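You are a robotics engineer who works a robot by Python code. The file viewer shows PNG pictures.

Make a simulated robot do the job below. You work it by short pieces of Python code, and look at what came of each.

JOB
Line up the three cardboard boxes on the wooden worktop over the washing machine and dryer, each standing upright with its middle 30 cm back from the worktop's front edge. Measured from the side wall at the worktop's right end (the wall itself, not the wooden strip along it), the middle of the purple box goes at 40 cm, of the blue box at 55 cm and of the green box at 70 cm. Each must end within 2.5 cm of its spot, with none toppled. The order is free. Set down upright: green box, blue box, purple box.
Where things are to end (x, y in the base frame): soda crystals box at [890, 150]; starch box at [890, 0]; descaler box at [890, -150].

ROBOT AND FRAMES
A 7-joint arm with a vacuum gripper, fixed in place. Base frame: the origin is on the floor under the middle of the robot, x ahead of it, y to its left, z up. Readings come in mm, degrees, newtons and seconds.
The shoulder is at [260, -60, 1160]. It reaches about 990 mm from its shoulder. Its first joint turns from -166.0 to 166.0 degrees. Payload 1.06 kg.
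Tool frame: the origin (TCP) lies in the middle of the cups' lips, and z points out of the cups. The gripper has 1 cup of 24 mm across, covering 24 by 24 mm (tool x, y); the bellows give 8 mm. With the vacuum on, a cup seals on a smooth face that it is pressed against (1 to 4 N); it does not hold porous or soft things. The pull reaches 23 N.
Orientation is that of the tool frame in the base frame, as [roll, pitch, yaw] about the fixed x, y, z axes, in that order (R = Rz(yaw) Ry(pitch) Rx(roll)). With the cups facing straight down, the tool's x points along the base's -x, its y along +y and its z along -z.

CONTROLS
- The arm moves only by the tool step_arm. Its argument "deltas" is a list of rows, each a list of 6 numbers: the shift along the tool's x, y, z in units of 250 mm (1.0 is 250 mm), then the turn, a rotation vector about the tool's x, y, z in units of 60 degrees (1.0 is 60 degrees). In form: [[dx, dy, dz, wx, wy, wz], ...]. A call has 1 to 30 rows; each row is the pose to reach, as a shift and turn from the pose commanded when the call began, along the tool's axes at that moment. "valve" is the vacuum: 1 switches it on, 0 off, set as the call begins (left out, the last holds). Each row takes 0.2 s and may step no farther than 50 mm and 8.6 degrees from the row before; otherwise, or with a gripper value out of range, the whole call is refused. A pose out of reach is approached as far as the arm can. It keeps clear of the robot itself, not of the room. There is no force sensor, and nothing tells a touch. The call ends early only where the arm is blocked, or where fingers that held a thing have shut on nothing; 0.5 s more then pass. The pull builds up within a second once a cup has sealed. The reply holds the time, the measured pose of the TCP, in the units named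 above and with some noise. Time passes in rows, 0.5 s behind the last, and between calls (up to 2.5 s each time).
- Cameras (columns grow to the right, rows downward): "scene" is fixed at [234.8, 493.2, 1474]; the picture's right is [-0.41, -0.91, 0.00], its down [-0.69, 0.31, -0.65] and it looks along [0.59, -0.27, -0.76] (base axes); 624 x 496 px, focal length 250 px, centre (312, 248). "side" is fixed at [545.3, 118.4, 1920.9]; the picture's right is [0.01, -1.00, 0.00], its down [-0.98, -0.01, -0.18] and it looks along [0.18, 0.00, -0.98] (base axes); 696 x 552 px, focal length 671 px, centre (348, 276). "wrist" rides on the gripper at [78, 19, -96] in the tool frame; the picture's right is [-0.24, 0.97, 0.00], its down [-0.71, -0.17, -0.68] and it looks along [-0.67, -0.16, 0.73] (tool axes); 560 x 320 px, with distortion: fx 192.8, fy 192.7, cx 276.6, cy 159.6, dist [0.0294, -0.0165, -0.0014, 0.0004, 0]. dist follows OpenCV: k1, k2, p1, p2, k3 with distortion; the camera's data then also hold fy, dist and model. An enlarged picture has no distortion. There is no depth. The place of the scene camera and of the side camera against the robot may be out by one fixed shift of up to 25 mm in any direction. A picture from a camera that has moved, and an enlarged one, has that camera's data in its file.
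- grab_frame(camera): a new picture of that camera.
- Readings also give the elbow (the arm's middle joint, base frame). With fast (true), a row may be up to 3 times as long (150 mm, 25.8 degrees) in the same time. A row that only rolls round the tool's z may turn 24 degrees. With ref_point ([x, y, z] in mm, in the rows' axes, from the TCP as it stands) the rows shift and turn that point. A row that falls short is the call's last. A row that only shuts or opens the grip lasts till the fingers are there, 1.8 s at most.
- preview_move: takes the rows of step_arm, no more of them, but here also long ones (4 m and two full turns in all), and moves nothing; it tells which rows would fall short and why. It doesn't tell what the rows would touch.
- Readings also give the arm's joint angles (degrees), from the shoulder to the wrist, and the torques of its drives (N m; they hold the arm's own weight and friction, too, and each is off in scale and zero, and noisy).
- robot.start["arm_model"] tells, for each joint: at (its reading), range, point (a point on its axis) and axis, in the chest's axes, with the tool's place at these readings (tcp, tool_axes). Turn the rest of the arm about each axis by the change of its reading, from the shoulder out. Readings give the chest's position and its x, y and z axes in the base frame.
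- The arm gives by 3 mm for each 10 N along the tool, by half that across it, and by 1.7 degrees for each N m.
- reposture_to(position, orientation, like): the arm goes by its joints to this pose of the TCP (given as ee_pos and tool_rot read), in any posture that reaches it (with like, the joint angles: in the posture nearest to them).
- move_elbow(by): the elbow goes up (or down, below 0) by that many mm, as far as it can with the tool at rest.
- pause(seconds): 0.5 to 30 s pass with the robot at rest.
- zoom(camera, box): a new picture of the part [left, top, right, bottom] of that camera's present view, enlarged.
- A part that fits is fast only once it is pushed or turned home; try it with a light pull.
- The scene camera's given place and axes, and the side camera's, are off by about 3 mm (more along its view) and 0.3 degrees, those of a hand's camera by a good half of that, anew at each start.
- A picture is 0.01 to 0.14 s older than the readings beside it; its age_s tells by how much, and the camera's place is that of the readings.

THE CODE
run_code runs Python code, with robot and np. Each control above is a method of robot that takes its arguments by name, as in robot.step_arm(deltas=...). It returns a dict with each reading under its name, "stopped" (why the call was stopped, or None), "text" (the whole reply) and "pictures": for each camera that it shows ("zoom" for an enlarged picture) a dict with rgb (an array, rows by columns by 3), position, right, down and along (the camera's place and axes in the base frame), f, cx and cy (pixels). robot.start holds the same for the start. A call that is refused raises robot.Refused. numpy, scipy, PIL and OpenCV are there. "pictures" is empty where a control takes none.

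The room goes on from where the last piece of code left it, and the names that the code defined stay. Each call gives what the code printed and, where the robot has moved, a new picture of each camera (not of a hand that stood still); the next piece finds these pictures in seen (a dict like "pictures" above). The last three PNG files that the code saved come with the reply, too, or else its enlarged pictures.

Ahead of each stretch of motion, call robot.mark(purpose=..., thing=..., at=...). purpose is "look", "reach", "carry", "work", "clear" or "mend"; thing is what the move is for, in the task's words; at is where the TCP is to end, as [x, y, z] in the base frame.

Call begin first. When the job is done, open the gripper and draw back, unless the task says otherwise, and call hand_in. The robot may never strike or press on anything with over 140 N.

Request:
begin()

```text
The code runs in /workdir/runs/start0.
t: 0.0
ee_pos: [511.4, 137.7, 1215.9]
tool_rot: [180.0, 0.0, 180.0]
joint angles: [-48.0, -8.3, 2.5, 130.2, 0.4, 58.1, 50.3]
joint torques: [-0.22, -3.61, 0.34, -8.75, -1.04, 0.11, -0.04]
elbow: [244.5, -74.0, 1575.2]
chest position: [259.4, 0.3, 1159.4]
chest axes: [[1.0, 0.0, -0.0008], [0.0, 1.0, 0.0], [0.0008, 0.0, 1.0]]
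at 0 s; pictures: scene, wrist, side
```

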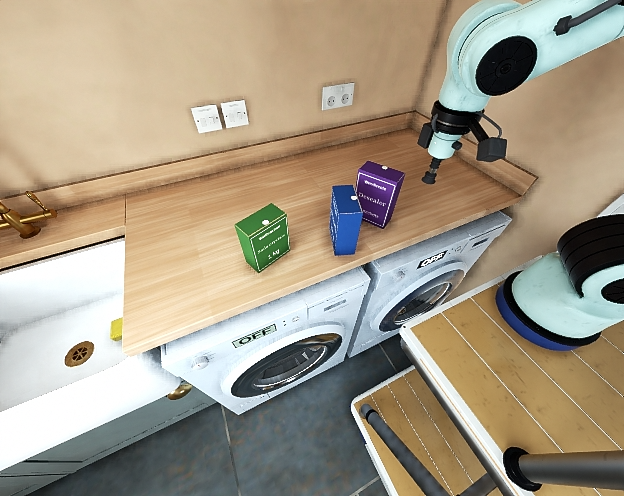

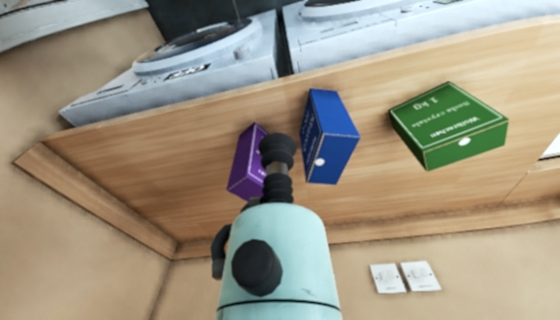

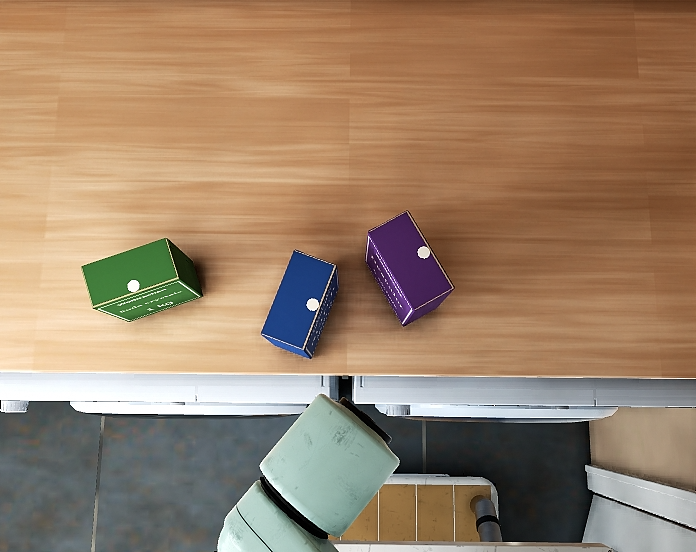

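```python
from PIL import Image
s=robot.start
print(s.keys())
print(s['text'])
print(s['arm_model'])
for k,p in s['pictures'].items():
    print(k,{a:b for a,b in p.items() if a!='rgb'})
Z={}
for n,b in dict(g=[60,210,220,340],b=[230,235,390,365],p=[335,200,495,330]).items():
    r=robot.zoom(camera='side',box=b); p=r['pictures']['zoom']; Z['side_'+n]=p
    print({a:b for a,b in p.items() if a!='rgb'},p['rgb'].shape)
    Image.fromarray(p['rgb']).save(f'side_{n}.png')
```

```text
dict_keys(['stopped', 'text', 't', 'ee_pos', 'tool_rot', 'joint angles', 'joint torques', 'elbow', 'chest position', 'chest axes', 'pictures', 'arm_model'])
t: 0.0
ee_pos: [511.4, 137.7, 1215.9]
tool_rot: [180.0, 0.0, 180.0]
joint angles: [-48.0, -8.3, 2.5, 130.2, 0.4, 58.1, 50.3]
joint torques: [-0.22, -3.61, 0.34, -8.75, -1.04, 0.11, -0.04]
elbow: [244.5, -74.0, 1575.2]
chest position: [259.4, 0.3, 1159.4]
chest axes: [[1.0, 0.0, -0.0008], [0.0, 1.0, 0.0], [0.0008, 0.0, 1.0]]
{'at': [-48.05, -8.28, 2.48, 130.19, 0.42, 58.07, 50.28], 'range': [[-164.0, 164.0], [-84.0, 118.0], [-147.0, 147.0], [2.0, 147.0], [-164.0, 164.0], [-115.0, 115.0], [-172.0, 172.0]], 'point': [[-0.8, -60.0, -149.5], [-1.0, -60.0, 0.5], [-13.0, -73.2, 123.3], [-16.2, -74.0, 415.3], [60.6, 18.8, 386.9], [248.3, 138.1, 255.2], [248.3, 138.1, 185.2]], 'axis': [[0.0008, 0.0, -1.0], [-0.7437, 0.6685, -0.0006], [-0.0971, -0.107, 0.9895], [-0.7716, 0.636, -0.0069], [0.5428, 0.6528, -0.5284], [-0.7692, 0.639, -0.0007], [0.0009, 0.0, -1.0]], 'slides': [False, False, False, False, False, False, False], 'tcp': [248.4, 138.1, 57.2], 'tool_axes': [[-1.0, 0.0, -0.0009], [0.0, 1.0, 0.0], [0.0009, 0.0, -1.0]]}
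scene {'position': array([ 234.8,  493.2, 1474. ]), 'right': array([-0.4149, -0.9099,  0.    ]), 'down': array([-0.6905,  0.3148, -0.6512]), 'along': array([ 0.5925, -0.2702, -0.7589]), 'f': 249.9, 'cx': 312.0, 'cy': 248.0, 'age_s': 0.103}
wrist {'position': array([ 432. ,  155.7, 1311.9]), 'right': array([0.2351, 0.972 , 0.0011]), 'down': array([ 0.7092, -0.1723,  0.6836]), 'along': array([ 0.6646, -0.16  , -0.7299]), 'f': 192.8, 'cx': 276.6, 'cy': 159.6, 'fy': 192.7, 'dist': array([ 0.0294, -0.0165, -0.0014,  0.0004,  0.    ]), 'model': 'radial', 'age_s': 0.108}
side {'position': array([ 545.3,  118.4, 1920.9]), 'right': array([ 0.0099, -1.    ,  0.    ]), 'down': array([-0.9827, -0.0097, -0.1849]), 'along': array([ 0.1849,  0.0018, -0.9828]), 'f': 670.6, 'cx': 348.0, 'cy': 276.0, 'age_s': 0.098}
{'position': array([ 545.3,  118.4, 1920.9]), 'right': array([ 0.0099, -1.    ,  0.    ]), 'down': array([-0.9827, -0.0097, -0.1849]), 'along': array([ 0.1849,  0.0018, -0.9828]), 'f': 2847.5, 'cx': 1231.2, 'cy': 280.2, 'age_s': 0.098} (552, 696, 3)
{'position': array([ 545.3,  118.4, 1920.9]), 'right': array([ 0.0099, -1.    ,  0.    ]), 'down': array([-0.9827, -0.0097, -0.1849]), 'along': array([ 0.1849,  0.0018, -0.9828]), 'f': 2847.5, 'cx': 509.4, 'cy': 174.1, 'age_s': 0.098} (552, 696, 3)
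{'position': array([ 545.3,  118.4, 1920.9]), 'right': array([ 0.0099, -1.    ,  0.    ]), 'down': array([-0.9827, -0.0097, -0.1849]), 'along': array([ 0.1849,  0.0018, -0.9828]), 'f': 2847.5, 'cx': 63.5, 'cy': 322.7, 'age_s': 0.098} (552, 696, 3)
at 0 s; pictures: side_g.png, side_b.png, side_p.png
```

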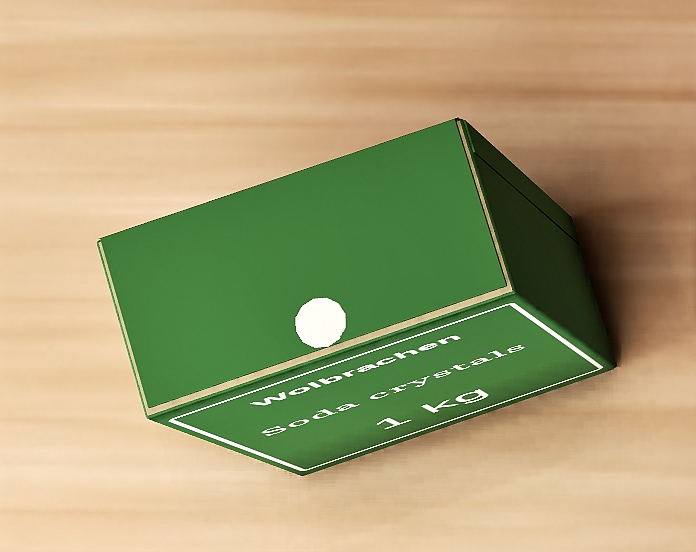

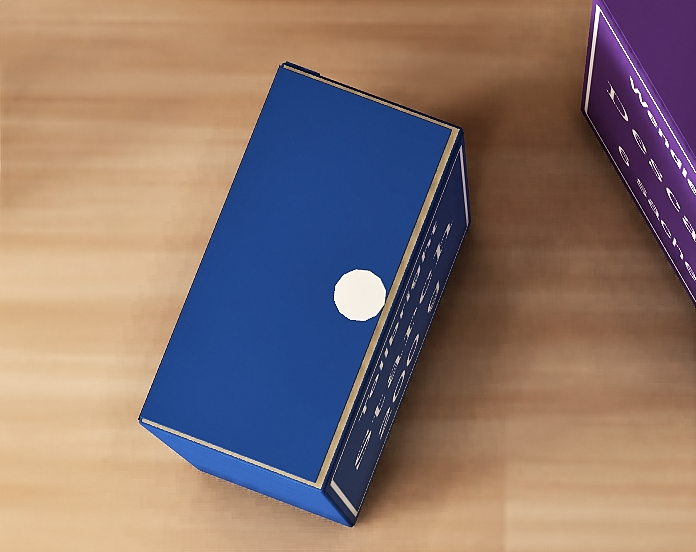

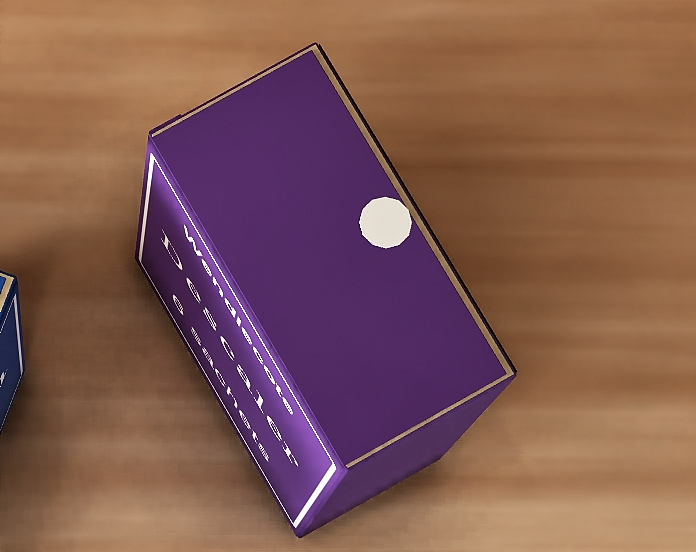

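```python
for n,b in dict(g=[210,195,315,280],b=[295,175,400,260],p=[330,150,435,235]).items():
    r=robot.zoom(camera='scene',box=b); p=r['pictures']['zoom']; Z['scene_'+n]=p
    print({a:b for a,b in p.items() if a!='rgb'},p['rgb'].shape)
    Image.fromarray(p['rgb']).save(f'scene_{n}.png')
```

```text
{'position': array([ 234.8,  493.2, 1474. ]), 'right': array([-0.4149, -0.9099,  0.    ]), 'down': array([-0.6905,  0.3148, -0.6512]), 'along': array([ 0.5925, -0.2702, -0.7589]), 'f': 1458.2, 'cx': 600.8, 'cy': 309.3, 'age_s': 0.103} (496, 624, 3)
{'position': array([ 234.8,  493.2, 1474. ]), 'right': array([-0.4149, -0.9099,  0.    ]), 'down': array([-0.6905,  0.3148, -0.6512]), 'along': array([ 0.5925, -0.2702, -0.7589]), 'f': 1458.2, 'cx': 104.8, 'cy': 426.0, 'age_s': 0.103} (496, 624, 3)
{'position': array([ 234.8,  493.2, 1474. ]), 'right': array([-0.4149, -0.9099,  0.    ]), 'down': array([-0.6905,  0.3148, -0.6512]), 'along': array([ 0.5925, -0.2702, -0.7589]), 'f': 1458.2, 'cx': -99.4, 'cy': 571.9, 'age_s': 0.103} (496, 624, 3)
at 0 s; pictures: scene_g.png, scene_b.png, scene_p.png
```

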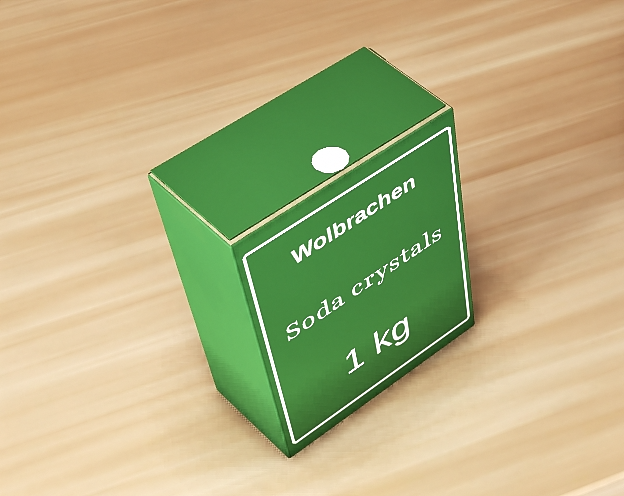

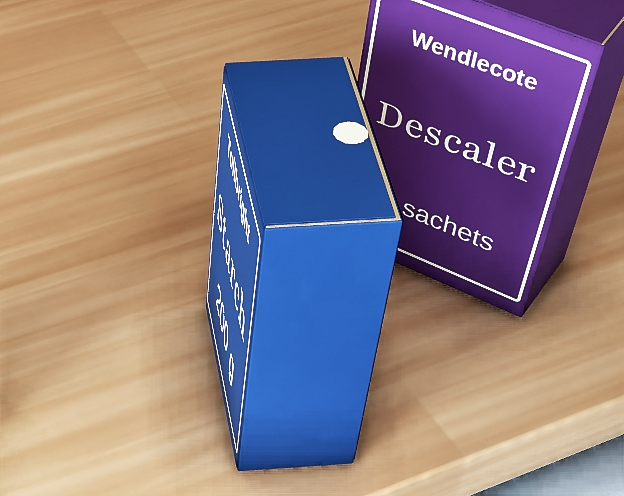

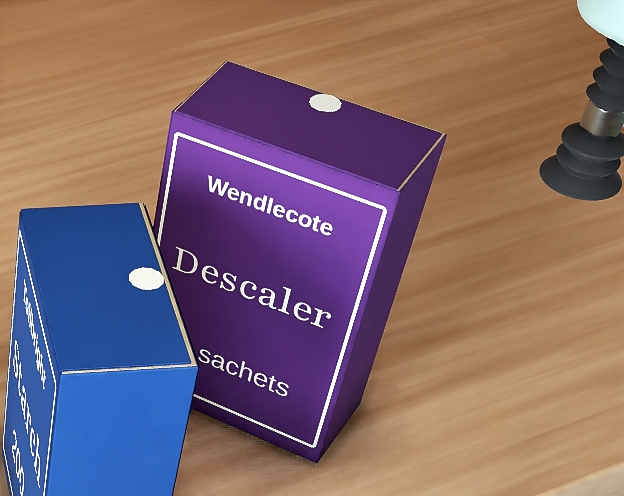

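```python
for n,b in dict(g=[365,75,535,175],b=[245,85,420,190],p=[170,110,330,205]).items():
    r=robot.zoom(camera='wrist',box=b); p=r['pictures']['zoom']; Z['wrist_'+n]=p
    print({a:b for a,b in p.items() if a!='rgb'},p['rgb'].shape)
    Image.fromarray(p['rgb']).save(f'wrist_{n}.png')
```

```text
{'position': array([ 432. ,  155.7, 1311.9]), 'right': array([0.2351, 0.972 , 0.0011]), 'down': array([ 0.7092, -0.1723,  0.6836]), 'along': array([ 0.6646, -0.16  , -0.7299]), 'f': 610.7, 'cx': -269.7, 'cy': 267.6, 'age_s': 0.108} (318, 560, 3)
{'position': array([ 432. ,  155.7, 1311.9]), 'right': array([0.2351, 0.972 , 0.0011]), 'down': array([ 0.7092, -0.1723,  0.6836]), 'along': array([ 0.6646, -0.16  , -0.7299]), 'f': 586.2, 'cx': 112.5, 'cy': 225.5, 'age_s': 0.108} (318, 560, 3)
{'position': array([ 432. ,  155.7, 1311.9]), 'right': array([0.2351, 0.972 , 0.0011]), 'down': array([ 0.7092, -0.1723,  0.6836]), 'along': array([ 0.6646, -0.16  , -0.7299]), 'f': 646.8, 'cx': 368.1, 'cy': 165.9, 'age_s': 0.108} (318, 560, 3)
at 0 s; pictures: wrist_g.png, wrist_b.png, wrist_p.png
```

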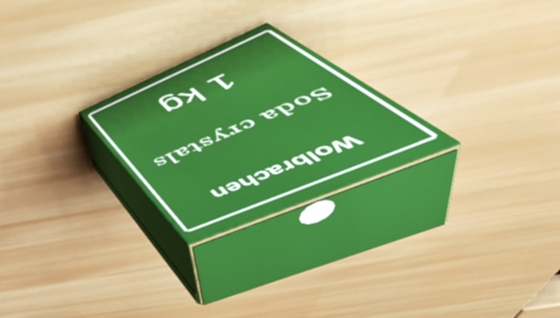

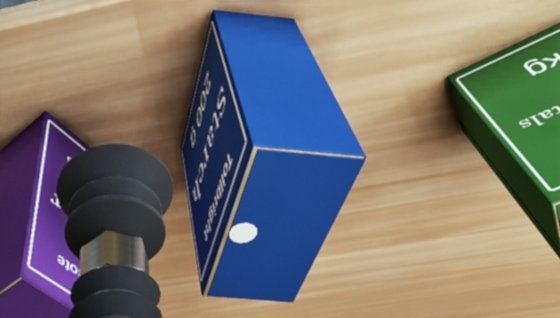

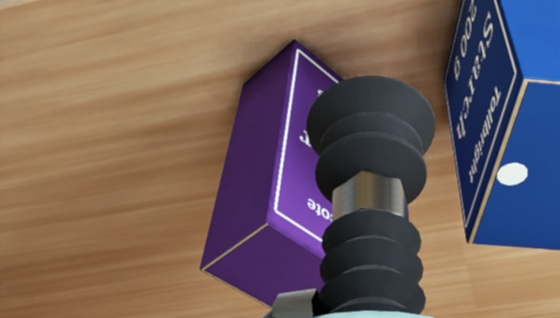

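```python
for n,c,b in [('cup','scene',[385,115,490,200]),('wall','scene',[395,95,555,220]),('wallw','wrist',[0,110,220,290])]:
    r=robot.zoom(camera=c,box=b); p=r['pictures']['zoom']; Z[n]=p
    print({a:b for a,b in p.items() if a!='rgb'},p['rgb'].shape)
    Image.fromarray(p['rgb']).save(f'{n}.png')
```

```text
{'position': array([ 234.8,  493.2, 1474. ]), 'right': array([-0.4149, -0.9099,  0.    ]), 'down': array([-0.6905,  0.3148, -0.6512]), 'along': array([ 0.5925, -0.2702, -0.7589]), 'f': 1458.2, 'cx': -420.3, 'cy': 776.1, 'age_s': 0.103} (496, 624, 3)
{'position': array([ 234.8,  493.2, 1474. ]), 'right': array([-0.4149, -0.9099,  0.    ]), 'down': array([-0.6905,  0.3148, -0.6512]), 'along': array([ 0.5925, -0.2702, -0.7589]), 'f': 974.6, 'cx': -323.7, 'cy': 601.0, 'age_s': 0.103} (496, 624, 3)
{'position': array([ 432. ,  155.7, 1311.9]), 'right': array([0.2351, 0.972 , 0.0011]), 'down': array([ 0.7092, -0.1723,  0.6836]), 'along': array([ 0.6646, -0.16  , -0.7299]), 'f': 326.5, 'cx': 574.2, 'cy': 84.2, 'age_s': 0.108} (318, 560, 3)
at 0 s; pictures: cup.png, wall.png, wallw.png
```

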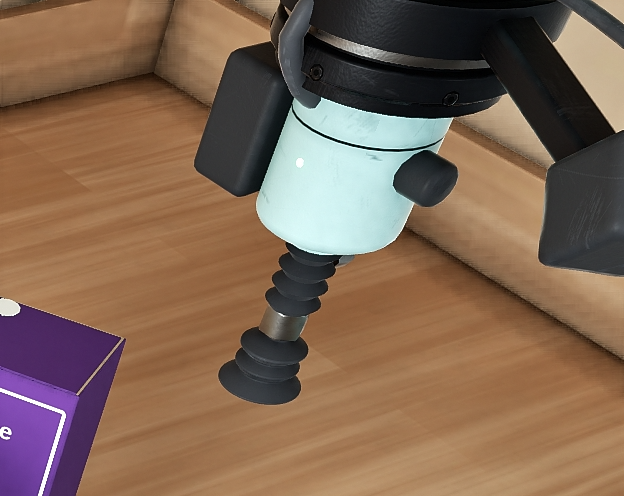

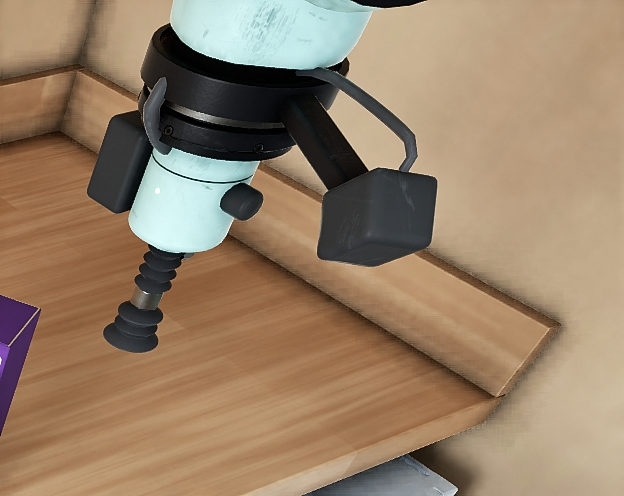

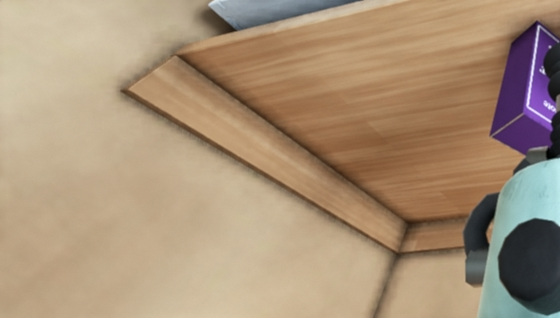

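```python
from scipy.optimize import least_squares
from scipy.spatial.transform import Rotation as Rot
obs={
('g','side_g'):dict(A=(98,240),B=(461,117),C=(514,292),D=(146,417),c=(616,366),d=(302,476)),
('g','scene_g'):dict(A=(148,174),B=(368,46),C=(453,107),D=(232,244),a=(217,390),d=(289,458),c=(475,324)),
('g','wrist_g'):dict(C=(190,243),D=(460,145),A=(446,224),B=(201,305),c=(80,112),d=(267,23)),
('b','side_b'):dict(A=(281,63),B=(463,128),C=(324,490),D=(138,419),c=(353,527),b=(470,226),d=(200,470)),
('b','scene_b'):dict(A=(224,63),B=(349,57),C=(401,220),D=(262,227),d=(238,471),c=(354,463),a=(206,305)),
('b','wrist_b'):dict(C=(254,147),D=(366,157),A=(294,302),B=(201,295),c=(213,11),d=(294,18),b=(182,150)),
('p','side_p'):dict(A=(149,132),B=(318,42),C=(517,374),D=(343,469),a=(135,260),d=(298,538),c=(442,457)),
('p','scene_p'):dict(A=(172,111),B=(227,61),C=(447,134),D=(398,192),d=(317,463),c=(362,404)),
('p','wrist_p'):dict(D=(268,223),C=(200,269),d=(295,39),c=(243,84)),
}
sg=dict(A=(1,1),B=(1,-1),C=(-1,-1),D=(-1,1))
def corner(bx,z0,k):
    x,y,yaw,lx,ly,h=bx; a=np.radians(yaw); u,v=sg[k.upper()]; u*=lx/2; v*=ly/2
    return np.array([x+np.cos(a)*u-np.sin(a)*v,y+np.sin(a)*u+np.cos(a)*v,z0+(h if k.isupper() else 0)])
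def proj(p,P,dt=np.zeros(3),dr=np.zeros(3)):
    R=Rot.from_rotvec(np.radians(dr)).as_matrix()@np.array([p['right'],p['down'],p['along']]).T
    q=R.T@(np.array(P,float)-p['position']-dt)
    return np.array([p['cx']+p['f']*q[0]/q[2],p['cy']+p['f']*q[1]/q[2]])
def ray(p,uv,dt=np.zeros(3),dr=np.zeros(3)):
    R=Rot.from_rotvec(np.radians(dr)).as_matrix()@np.array([p['right'],p['down'],p['along']]).T
    d=R@np.array([(uv[0]-p['cx'])/p['f'],(uv[1]-p['cy'])/p['f'],1]); return p['position']+dt,d/np.linalg.norm(d)
def unpack(x):
    B=dict(g=x[0:6],b=x[6:12],p=x[12:18]); z0=x[18]; sh=x[19:22]
    C=dict(side=(sh+x[22:25],x[25:28]),scene=(sh+x[28:31],x[31:34]),wrist=(x[34:37],x[37:40]))
    return B,z0,sh,C
def res(x,sig=3.5):
    B,z0,sh,C=unpack(x); r=[]
    for (b,v),o in obs.items():
        for k,uv in o.items():
            r+=list((proj(Z[v],corner(B[b],z0,k),*C[v.split('_')[0]])-uv)/1.5)
    r+=list((proj(Z['cup'],[511.4,137.7,1215.9],*C['scene'])-(260,380))/2)
    r+=list(sh/15)+list(x[22:25]/sig)+list(x[25:28]/.3)+list(x[28:31]/sig)+list(x[31:34]/.3)+list(x[34:37]/1.8)+list(x[37:40]/.18)
    return np.array(r)
x0=np.array([700,400,20,60,120,160, 670,180,-20,120,60,160, 730,40,30,120,60,160, 900]+[0]*21,float)
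f=least_squares(res,x0); B,z0,sh,C=unpack(f.x)
np.set_printoptions(precision=2,suppress=True)
print(B,z0,sh,C,np.sqrt(np.mean(f.fun**2)),np.abs(f.fun).max())
print(np.sqrt(np.diag(np.linalg.inv(f.jac.T@f.jac))))
def onz(p,uv,z,c):
    o,d=ray(p,uv,*C[c]); return o+d*(z-o[2])/d[2]
P=s['pictures']
for uv in [(5,371),(348,374),(690,378)]: print('edge',onz(P['side'],uv,z0,'side'))
print('strip corner',onz(Z['wall'],(499,397),z0,'scene'),onz(Z['wallw'],(178,55),z0,'wrist'),'back',onz(Z['wall'],(61,131),z0,'scene'),onz(Z['wallw'],(408,222),z0,'wrist'))
```

```text
{'g': array([722.49, 421.33,  20.07,  59.66, 119.42, 149.49]), 'b': array([686.48, 192.95, -19.87, 118.92,  60.3 , 164.42]), 'p': array([738.26,  48.16,  29.89, 119.52,  60.3 , 179.08])} 903.276565963684 [ 4.64  7.04 10.26] {'side': (array([ 4.15,  7.07, 10.49]), array([ 0.15, -0.4 ,  0.12])), 'scene': (array([ 5.38,  7.39, 10.59]), array([ 0.01, -0.22, -0.29])), 'wrist': (array([1.17, 0.39, 0.44]), array([-0.07, -0.18,  0.09]))} 0.675961769516399 2.4013719053708087
[2.49 2.3  0.2  0.58 0.96 1.36 2.14 1.51 0.19 0.96 0.55 1.52 2.5  1.95
 0.21 0.99 0.57 1.54 3.42 2.84 3.04 4.27 2.82 2.88 2.99 0.08 0.08 0.15
 2.83 2.9  2.9  0.1  0.14 0.16 1.29 1.42 1.24 0.1  0.12 0.14]
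edge [597.03 650.64 903.28]
edge [598.72 128.59 903.28]
edge [ 598.88 -389.63  903.28]
strip corner [ 599.05 -534.15  903.28] [ 599.13 -530.06  903.28] back [1238.85 -531.62  903.28] [1223.24 -522.05  903.28]
at 0 s; pictures: none, as the robot has not moved
```

```python
R0=np.diag([-1.,1,-1])
cmd=dict(p=np.array(s['ee_pos'],float),yaw=0.)
def Rt(yaw): return Rot.from_euler('z',yaw,degrees=True).as_matrix()@R0
def rows_for(ps,yaws):
    R=Rt(cmd['yaw'])
    return [list(map(float,R.T@(np.array(p)-cmd['p'])/250))+[0.,0.,float(-(y-cmd['yaw'])/60)] for p,y in zip(ps,yaws)]
def path(way,r=30):
    # polyline with rounded corners
    W=[cmd['p']]+[np.array(w,float) for w in way]; pts=[W[0]]
    for i in range(1,len(W)-1):
        a,b,c=W[i-1:i+2]; la,lc=np.linalg.norm(a-b),np.linalg.norm(c-b)
        ra=min(r,la*(0.7 if i==1 else .5)); rc=min(r,lc*(0.7 if i==len(W)-2 else .5))
        p0=b+(a-b)/la*ra; p2=b+(c-b)/lc*rc
        pts+=[(1-t)**2*p0+2*t*(1-t)*b+t*t*p2 for t in np.linspace(0,1,20)]
    pts.append(W[-1]); pts=np.array(pts)
    return pts,np.r_[0,np.cumsum(np.linalg.norm(np.diff(pts,axis=0),axis=1))]
def plan(way,yaw=None,n=10,r=30,yspan=(0,1)):
    pts,L=path(way,r); t=np.arange(1,n+1)/n; u=(1-np.cos(np.pi*t))/2
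    ps=np.array([np.interp(u*L[-1],L,pts[:,k]) for k in range(3)]).T
    if yaw is None: yaw=cmd['yaw']
    w=np.clip((u-yspan[0])/(yspan[1]-yspan[0]),0,1)
    return ps,cmd['yaw']+(yaw-cmd['yaw'])*w
log=[]
def go(ps,ys,valve=None):
    kw={} if valve is None else dict(valve=valve)
    r=robot.step_arm(deltas=rows_for(ps,ys),**kw)
    cmd['p']=np.array(ps[-1]); cmd['yaw']=float(ys[-1]); log.append(r)
    print(r['text'],'\nstopped',r['stopped'],'cmd',cmd); return r
tgt=[737,48,1122]
ps,ys=plan([[725,53,1150],tgt],n=10,r=60)
print(np.linalg.norm(np.diff(np.vstack([cmd['p'],ps]),axis=0),axis=1))
print(robot.preview_move(deltas=rows_for([tgt,[890,-150,1085],[686,193,1068],[890,0,1068],[722,421,1053],[890,150,1053]],[0,60,60,-10,-10,-30]))['text'])
robot.mark(purpose='reach',thing='purple box',at=[737,48,1080])
r=go(ps,ys,valve=0)
```

```text
[ 6.51 18.89 29.42 37.07 41.09 41.09 37.05 29.33 18.64  6.51]
every row is in reach
t: 3.0
ee_pos: [734.7, 47.9, 1122.7]
tool_rot: [180.0, -0.1, 180.0]
joint angles: [-28.2, 21.0, -8.9, 110.2, 4.2, 49.1, 17.1]
joint torques: [-0.36, -11.07, -0.79, -7.81, -1.01, 0.13, -0.02]
elbow: [424.8, 23.0, 1532.7]
joints allow a turn about the tool's z of: [200.0, -250.0]
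chest position: [259.6, 0.3, 1159.3]
chest axes: [[1.0, 0.0, -0.0011], [0.0, 1.0, 0.0], [0.0011, 0.0, 1.0]] 
stopped None cmd {'p': array([ 737.,   48., 1122.]), 'yaw': 0.0}
at 3 s; pictures: scene, wrist, side
```

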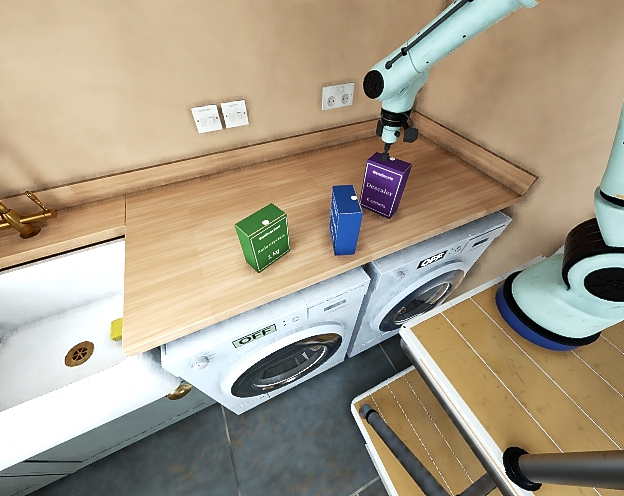

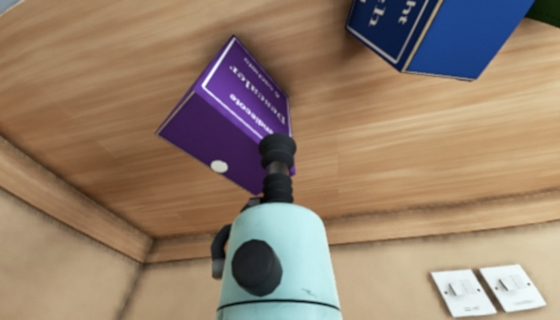

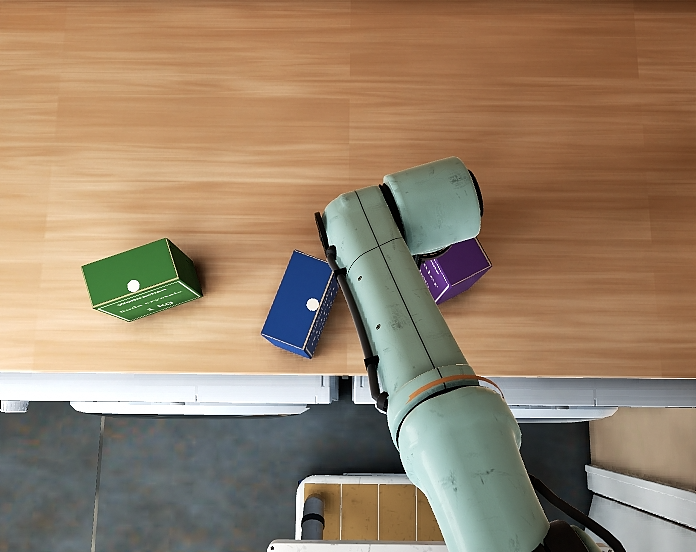

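```python
for n,c,b in [('side_p2','side',[375,185,535,315]),('scene_p2','scene',[335,140,440,225]),('wrist_p2','wrist',[100,25,410,205])]:
    r=robot.zoom(camera=c,box=b); p=r['pictures']['zoom']; Z[n]=p
    print({a:b for a,b in p.items() if a!='rgb'},p['rgb'].shape, r.get('ee_pos'))
    Image.fromarray(p['rgb']).save(f'{n}.png')
```

```text
{'position': array([ 545.3,  118.4, 1920.9]), 'right': array([ 0.01, -1.  ,  0.  ]), 'down': array([-0.98, -0.01, -0.18]), 'along': array([ 0.18,  0.  , -0.98]), 'f': 2847.5, 'cx': -106.3, 'cy': 386.4, 'age_s': 0.098} (552, 696, 3) None
{'position': array([ 234.8,  493.2, 1474. ]), 'right': array([-0.41, -0.91,  0.  ]), 'down': array([-0.69,  0.31, -0.65]), 'along': array([ 0.59, -0.27, -0.76]), 'f': 1458.2, 'cx': -128.6, 'cy': 630.2, 'age_s': 0.103} (496, 624, 3) None
{'position': array([ 657.5,   69.1, 1218.7]), 'right': array([0.23, 0.97, 0.  ]), 'down': array([ 0.71, -0.17,  0.68]), 'along': array([ 0.66, -0.16, -0.73]), 'f': 344.1, 'cx': 318.1, 'cy': 237.1, 'age_s': 0.108} (318, 560, 3) None
at 3 s; pictures: side_p2.png, scene_p2.png, wrist_p2.png
```

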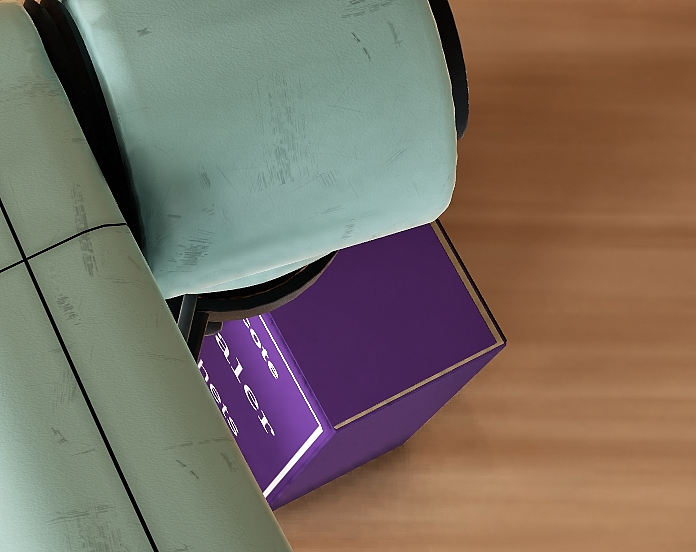

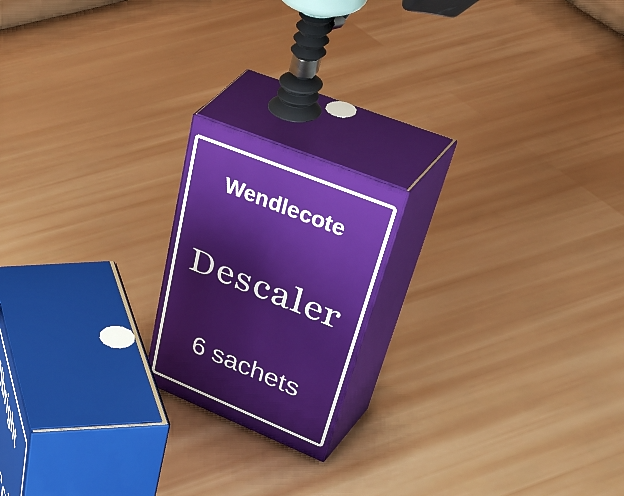

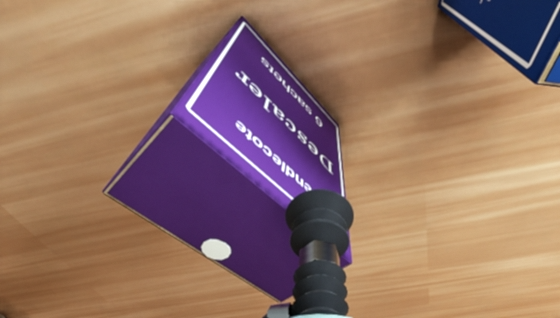

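```python
obs[('p2','side_p2')]=dict(C=(507,344),D=(332,430),c=(403,447))
obs[('p2','scene_p2')]=dict(A=(193,114),B=(248,69),C=(457,140),D=(408,192),d=(324,462),c=(369,408),a=(147,382))
obs[('p2','wrist_p2')]=dict(D=(173,114),C=(103,192),d=(243,16),a=(340,123))
obs[('b','scene_p2')]=dict(B=(115,261),C=(169,424),D=(30,432))
def unpack(x):
    B=dict(g=x[0:6],b=x[6:12],p=x[12:18],p2=np.r_[x[40:43],x[15:18]]); z0=x[18]; sh=x[19:22]
    C=dict(side=(sh+x[22:25],x[25:28]),scene=(sh+x[28:31],x[31:34]),wrist=(x[34:37]+x[43:46],x[37:40]),wrist2=(x[34:37]+x[46:49],x[37:40]+x[49:52]))
    return B,z0,sh,C
def res(x,sig=3):
    B,z0,sh,C=unpack(x); r=[]
    for (b,v),o in obs.items():
        c='wrist2' if v=='wrist_p2' else v.split('_')[0]
        for k,uv in o.items():
            r+=list((proj(Z[v],corner(B[b],z0,k),*C[c])-uv)/1.2)
    r+=list((proj(Z['cup'],[510.5,137.5,1215.9],*C['scene'])-(260,380))/3)
    r+=list((proj(Z['scene_p2'],[735.4,48.5,1122.5],*C['scene'])-(294,108))/2)
    r+=list(sh/15)+list(x[22:25]/sig)+list(x[25:28]/.25)+list(x[28:31]/sig)+list(x[31:34]/.25)+list(x[34:37]/1.5)+list(x[37:40]/.18)+list(x[43:49]/.8)+list(x[49:52]/.1)
    return np.array(r)
f=least_squares(res,np.r_[f.x[:40],768,0,30,np.zeros(9)]); B,z0,sh,C=unpack(f.x)
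print(B,z0,sh,C,np.sqrt(np.mean(f.fun**2)),np.abs(f.fun).max())
print({k:z0+v[5] for k,v in B.items()})
cov=np.linalg.inv(f.jac.T@f.jac);print(np.sqrt(np.diag(cov)), np.sqrt(cov[17,17]+cov[18,18]+2*cov[17,18]))
for uv in [(5,371),(348,374),(690,378)]: print('edge',onz(P['side'],uv,z0,'side'))
print('strip corner',onz(Z['wall'],(499,397),z0,'scene'),onz(Z['wallw'],(178,55),z0,'wrist'))
```

```text
{'g': array([720.35, 419.08,  20.09,  59.34, 118.79, 148.65]), 'b': array([684.6 , 191.85, -19.86, 118.38,  60.02, 163.33]), 'p': array([736.13,  47.82,  29.9 , 118.97,  59.89, 178.15]), 'p2': array([767.67,  -2.45,  27.51, 118.97,  59.89, 178.15])} 905.1578229656288 [3.75 5.58 7.75] {'side': (array([2.32, 6.45, 6.99]), array([ 0.13, -0.44,  0.14])), 'scene': (array([5.33, 4.93, 8.82]), array([ 0.01, -0.29, -0.31])), 'wrist': (array([ 0.11, -0.33, -0.04]), array([-0.1 , -0.25,  0.08])), 'wrist2': (array([-0.22, -1.35,  0.08]), array([-0.16, -0.29,  0.04]))} 0.7957379210875548 2.876597550575326
{'g': np.float64(1053.805748766366), 'b': np.float64(1068.492245770282), 'p': np.float64(1083.305238567019), 'p2': np.float64(1083.305238567019)}
[1.64 1.58 0.16 0.39 0.57 0.8  1.37 1.21 0.15 0.56 0.34 0.9  1.47 1.38
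 0.17 0.57 0.35 0.91 1.95 2.5  2.59 3.07 2.28 2.34 2.35 0.06 0.06 0.12
 2.28 2.35 2.32 0.07 0.09 0.12 1.12 1.15 1.04 0.08 0.1  0.12 1.55 1.5
 0.24 0.7  0.66 0.68 0.7  0.66 0.69 0.09 0.09 0.1 ] 1.3088309392710622
edge [595.49 647.05 905.16]
edge [597.38 127.76 905.16]
edge [ 597.76 -387.82  905.16]
strip corner [ 597.3  -531.14  905.16] [ 597.75 -528.04  905.16]
at 3 s; pictures: none, as the robot has not moved
```

```python
robot.mark(purpose='reach',thing='purple box',at=[768,-2,1079])
ps,ys=plan([[768.5,-2.5,1114],[768.5,-2.5,1078.5]],n=8,r=22)
ps=np.vstack([ps,ps[-1]]); ys=np.r_[ys,ys[-1]]
r=go(ps,ys,valve=1)
def zz(L):
    for n,c,b in L:
        r=robot.zoom(camera=c,box=b); p=r['pictures']['zoom']; Z[n]=p
        Image.fromarray(p['rgb']).save(f'{n}.png')
zz([('scene_p3','scene',[335,140,440,225]),('wrist_p3','wrist',[130,25,440,225])])
```

```text
t: 4.9
ee_pos: [766.6, -2.4, 1081.8]
tool_rot: [180.0, -0.1, 180.0]
joint angles: [-21.2, 27.1, -8.9, 107.9, 5.7, 45.5, 9.3]
joint torques: [0.03, -2.5, 0.75, 0.21, 0.84, -0.21, -0.05]
elbow: [468.9, 15.0, 1512.0]
joints allow a turn about the tool's z of: [210.0, -240.0]
chest position: [259.0, 0.2, 1159.5]
chest axes: [[1.0, -0.0001, -0.0006], [0.0001, 1.0, 0.0], [0.0006, 0.0, 1.0]] 
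stopped None cmd {'p': array([ 768.5,   -2.5, 1078.5]), 'yaw': 0.0}
at 5 s; pictures: scene, wrist, side, scene_p3.png, wrist_p3.png
```

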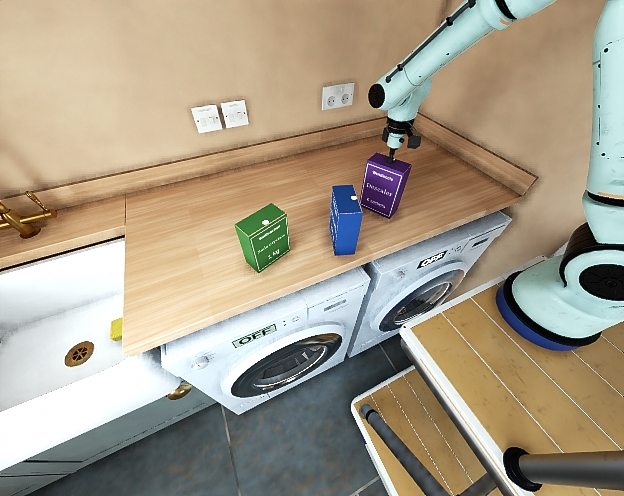

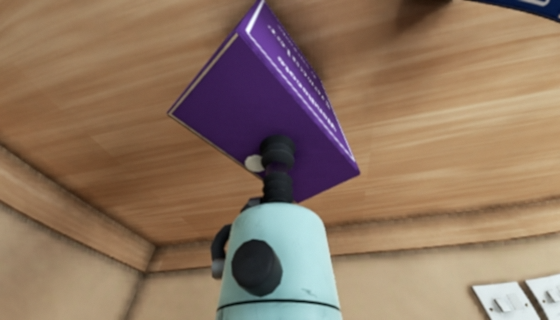

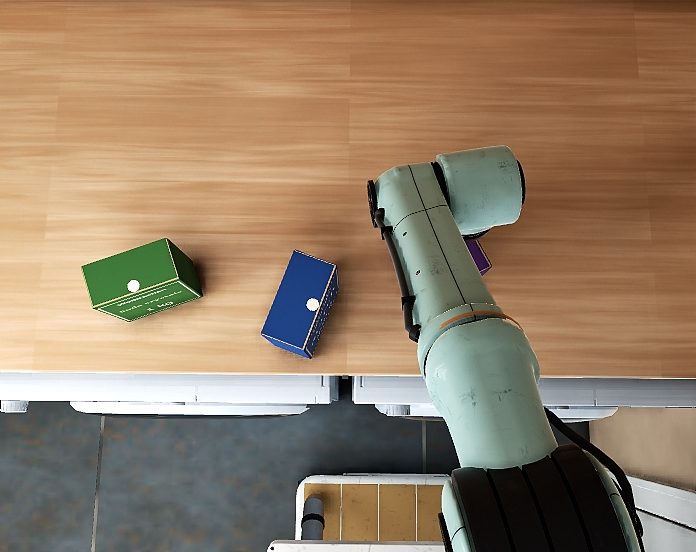

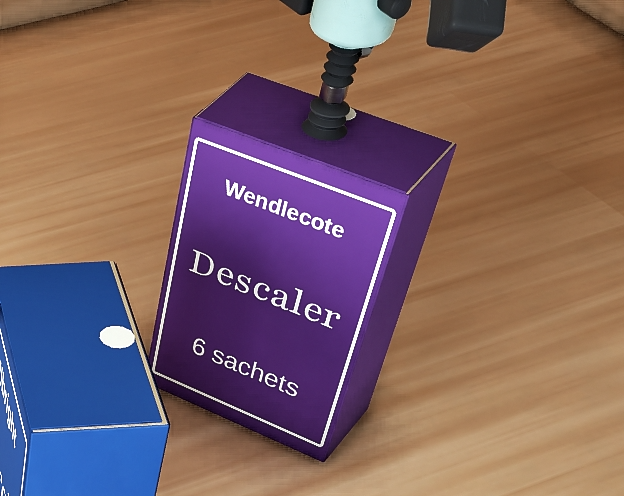

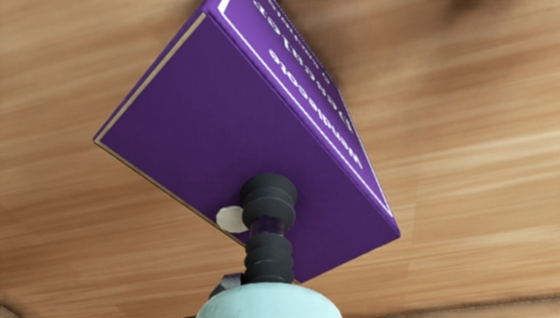

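```python
def fitbox(dims,O,x0,free=True):
    def cs(x,k):
        u,v=sg[k.upper()]
        R=Rot.from_euler('xy',x[4:6],degrees=True).as_matrix()@Rot.from_euler('z',x[3],degrees=True).as_matrix()
        return x[:3]+R@np.array([u*dims[0]/2,v*dims[1]/2,0 if k.isupper() else -dims[2]])
    def rs(x):
        r=[]
        for v,o in O.items():
            for k,uv in o.items(): r+=list(proj(Z[v],cs(x,k),*C[v.split('_')[0]])-uv)
        return np.r_[r,x[4:6]*(0.1 if free else 100)]
    f=least_squares(rs,np.r_[x0,0,0].astype(float)); x=f.x
    print('top centre',x[:3],'yaw',x[3],'tilt',x[4:6],'bottom',np.mean([cs(x,k) for k in 'abcd'],0),'rms',np.sqrt(np.mean(f.fun**2))); return x
fitbox(B['p'][3:],{'wrist_p3':dict(C=(93,141),A=(400,236),D=(200,8))},[767,-2,1083,27],False)
robot.mark(purpose='carry',thing='purple box',at=[890,-150,1084])
ps,ys=plan([[768.5,-2.5,1125],[891,-150,1125],[891,-150,1103]],yaw=62.5,n=15,r=25,yspan=(0.1,0.95))
print(np.linalg.norm(np.diff(np.vstack([cmd['p'],ps]),axis=0),axis=1),np.diff(np.r_[cmd['yaw'],ys]))
r=go(ps,ys,valve=1)
zz([('scene_p4','scene',[345,110,450,195]),('side_p4','side',[460,60,620,190]),('wrist_p4','wrist',[130,5,440,225])])
```

```text
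top centre [ 768.09   -2.75 1080.45] yaw 28.202065730715812 tilt [ 0. -0.] bottom [768.1   -2.75 902.3 ] rms 0.7880458575557836
[ 2.66  7.87 12.73 16.71 19.96 23.26 24.9  25.46 24.9  23.26 20.6  16.92
 12.24  7.84  2.66] [0.   0.   0.   4.81 6.22 7.02 7.52 7.69 7.52 7.02 6.22 5.14 3.34 0.
 0.  ]
t: 8.2
ee_pos: [889.3, -150.4, 1103.6]
tool_rot: [179.8, -0.3, -117.7]
joint angles: [4.5, 39.4, 4.0, 81.2, -3.0, 59.7, -62.1]
joint torques: [-0.33, -8.72, 0.43, -2.51, 0.28, 0.14, -0.02]
elbow: [551.6, -80.2, 1453.8]
joints allow a turn about the tool's z of: [270.0, -150.0]
chest position: [259.5, -0.0, 1159.3]
chest axes: [[1.0, -0.0001, -0.001], [0.0001, 1.0, 0.0002], [0.001, -0.0002, 1.0]] 
stopped None cmd {'p': array([ 891., -150., 1103.]), 'yaw': 62.5}
at 8 s; pictures: scene, wrist, side, scene_p4.png, side_p4.png, wrist_p4.png
```

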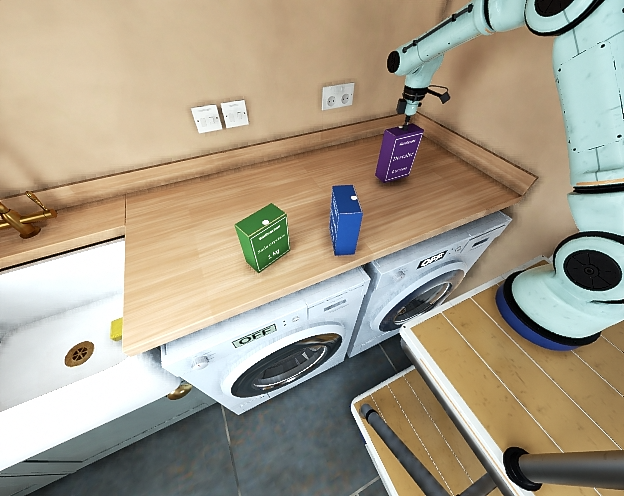

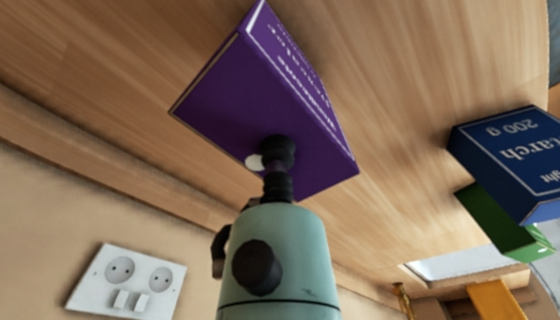

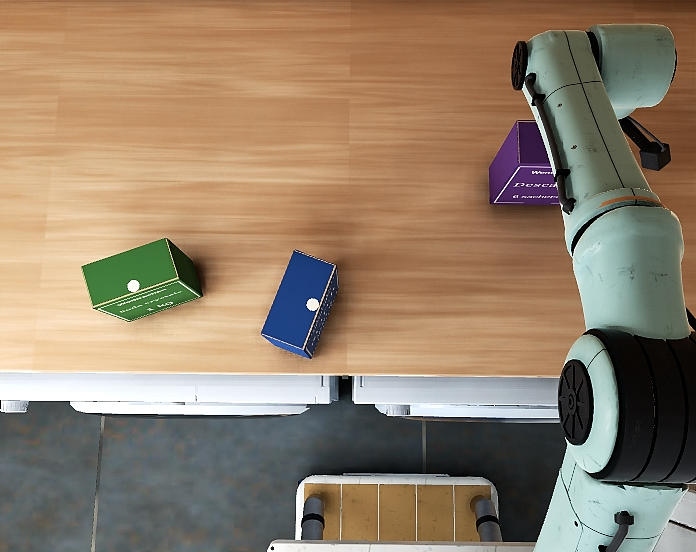

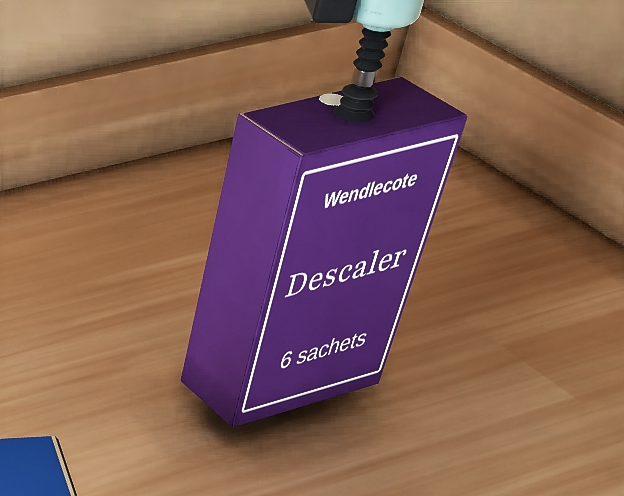

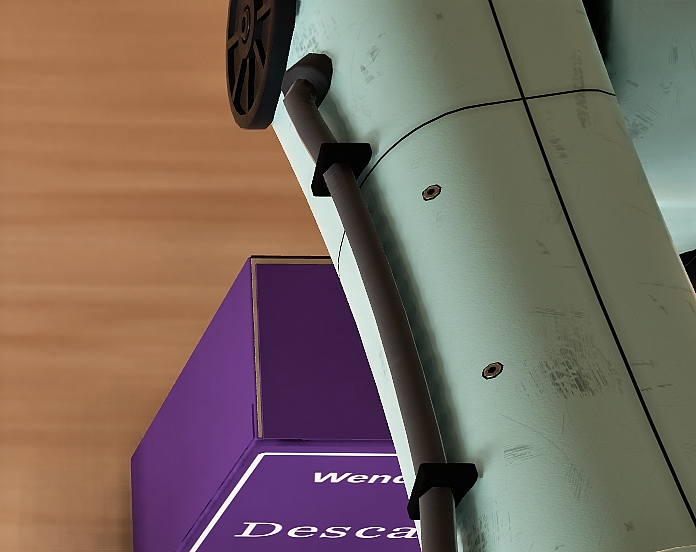

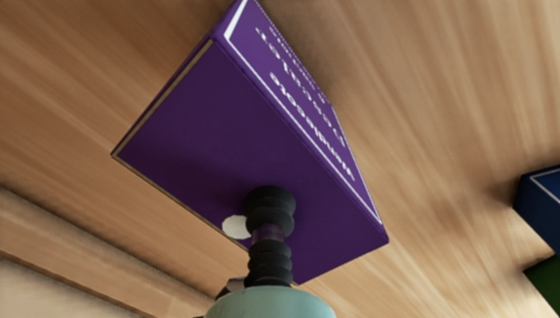

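```python
fitbox(B['p'][3:],{'scene_p4':dict(C=(240,113),D=(303,155),A=(467,116),B=(401,76),c=(180,380),d=(233,427),a=(380,384)),'side_p4':dict(C=(250,256),D=(255,440),c=(131,458))},[890,-150,1103,-90])
robot.mark(purpose='carry',thing='purple box',at=[890,-150,1083])
ps,ys=plan([[892,-150,1082]],n=4)
r=go(ps,ys,valve=1)
zz([('scene_p5','scene',[345,110,450,195]),('side_b2','side',[230,235,390,365])])
```

```text
top centre [ 832.27  -83.98 1137.62] yaw -189.54380685608118 tilt [2.33 5.18] bottom [816.21 -76.74 960.35] rms 58.95260413597031
t: 9.3
ee_pos: [889.9, -149.8, 1084.5]
tool_rot: [179.9, -0.2, -117.8]
joint angles: [4.4, 40.7, 3.9, 82.0, -3.1, 57.5, -62.0]
joint torques: [-0.64, -7.38, 1.14, -2.16, 0.74, 0.17, -0.08]
elbow: [559.4, -81.0, 1447.5]
joints allow a turn about the tool's z of: [270.0, -150.0]
chest position: [259.4, -0.0, 1159.4]
chest axes: [[1.0, 0.0, -0.0009], [0.0, 1.0, 0.0002], [0.0009, -0.0002, 1.0]] 
stopped None cmd {'p': array([ 892., -150., 1082.]), 'yaw': 62.5}
at 9 s; pictures: scene, wrist, side, scene_p5.png, side_b2.png
```

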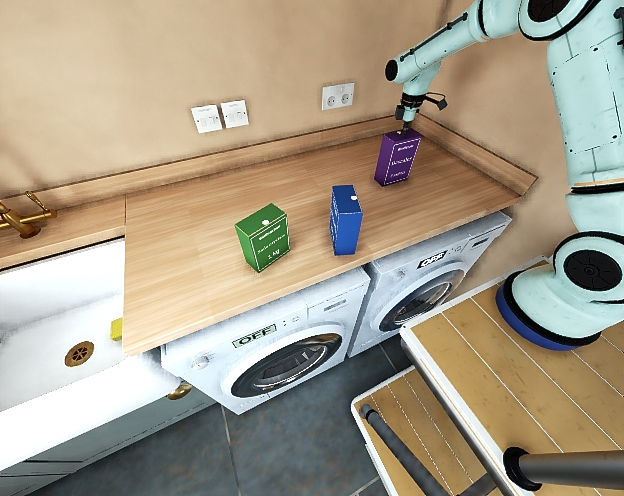

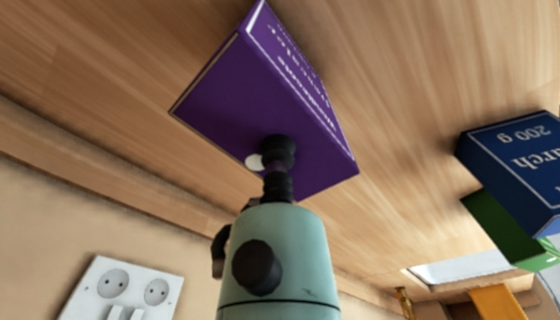

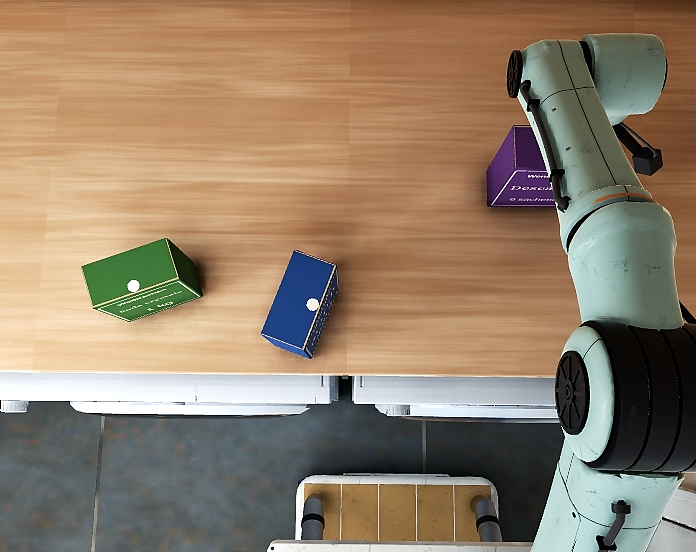

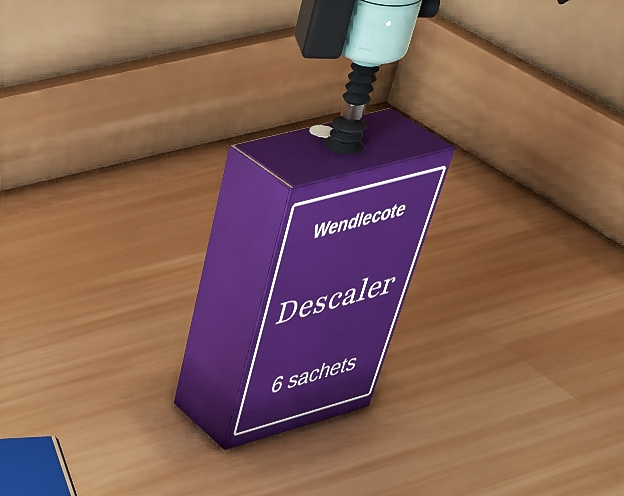

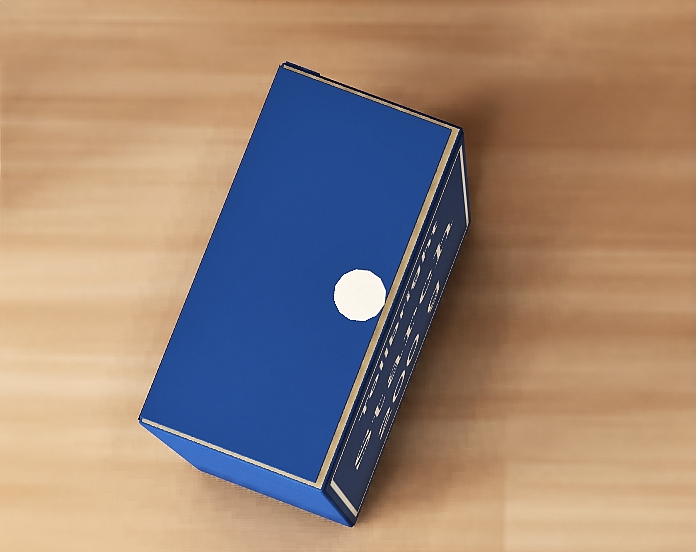

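```python
fitbox(B['p'][3:],{'scene_p4':dict(B=(240,113),A=(303,155),D=(467,116),C=(401,76),b=(180,380),a=(233,427),d=(380,384)),'side_p4':dict(B=(250,256),A=(255,440),b=(131,458))},[890,-150,1103,90])
fitbox(B['p'][3:],{'scene_p5':dict(B=(230,146),A=(291,189),D=(454,148),C=(390,107),b=(174,402),a=(225,450),d=(370,405))},[890,-150,1103,90])
zz([('side_p5','side',[460,100,620,230])])
```

```text
top centre [ 890.54 -149.67 1102.49] yaw 89.91126809973608 tilt [0.14 0.02] bottom [ 890.48 -149.24  924.35] rms 0.6945709279630804
top centre [ 893.33 -150.13 1082.39] yaw 89.88717487642074 tilt [-0.27 -0.28] bottom [ 894.2  -150.96  904.25] rms 0.4764471009121599
at 9 s; pictures: side_p5.png
```

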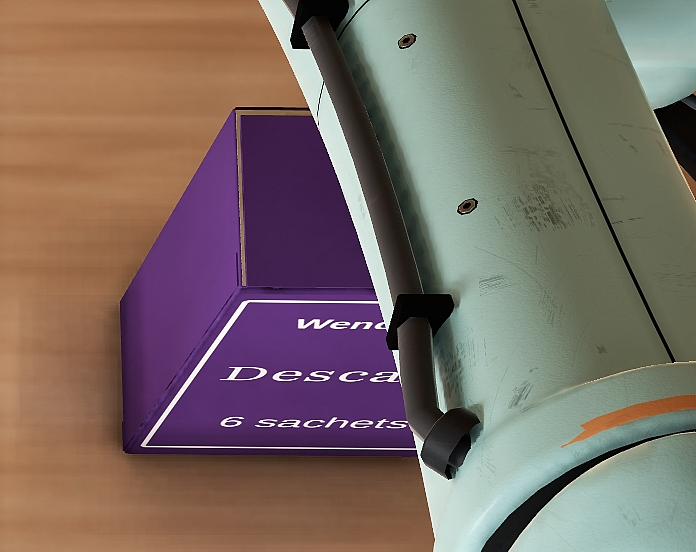

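```python
def release(to,n=4,hold=3):
    ps,ys=plan(to,n=n,r=15)
    return go(np.vstack([[cmd['p']]*hold,ps]),np.r_[[cmd['yaw']]*hold,ys],valve=0)
robot.mark(purpose='clear',thing='purple box',at=[890,-150,1118])
r=release([[892,-150,1118]],n=3)
robot.mark(purpose='reach',thing='blue box',at=[685,192,1067])
ps,ys=plan([[696,175,1125],[686,192,1100]],n=14,r=40)
print(np.linalg.norm(np.diff(np.vstack([cmd['p'],ps]),axis=0),axis=1))
r=go(ps,ys,valve=0)
zz([('scene_b3','scene',[295,175,400,260]),('wrist_b3','wrist',[130,5,440,225]),('side_p6','side',[470,100,630,230])])
```

```text
t: 11.3
ee_pos: [889.8, -150.7, 1118.2]
tool_rot: [179.9, 0.0, -117.5]
joint angles: [4.8, 38.6, 4.4, 80.1, -3.2, 61.5, -62.3]
joint torques: [0.12, -15.7, 0.15, -9.07, -1.07, 0.17, -0.07]
elbow: [546.5, -80.2, 1460.3]
joints allow a turn about the tool's z of: [270.0, -150.0]
chest position: [259.8, -0.1, 1159.3]
chest axes: [[1.0, 0.0, -0.0012], [0.0, 1.0, 0.0003], [0.0012, -0.0003, 1.0]] 
stopped None cmd {'p': array([ 892., -150., 1118.]), 'yaw': 62.5}
[ 5.11 15.07 24.27 32.26 38.63 43.06 45.33 45.33 43.06 38.63 32.2  24.09
 14.98  5.11]
t: 14.6
ee_pos: [684.2, 191.5, 1102.9]
tool_rot: [179.9, -0.1, -117.5]
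joint angles: [-31.4, 22.4, 9.0, 112.0, -4.7, 46.1, -19.5]
joint torques: [0.39, -11.6, 0.59, -7.73, -0.8, 0.1, -0.07]
elbow: [421.5, 47.7, 1527.1]
joints allow a turn about the tool's z of: [250.0, -200.0]
chest position: [259.6, 0.6, 1159.3]
chest axes: [[1.0, 0.0001, -0.0011], [-0.0001, 1.0, -0.0002], [0.0011, 0.0002, 1.0]] 
stopped None cmd {'p': array([ 686.,  192., 1100.]), 'yaw': 62.5}
at 15 s; pictures: scene, wrist, side, scene_b3.png, wrist_b3.png, side_p6.png
```

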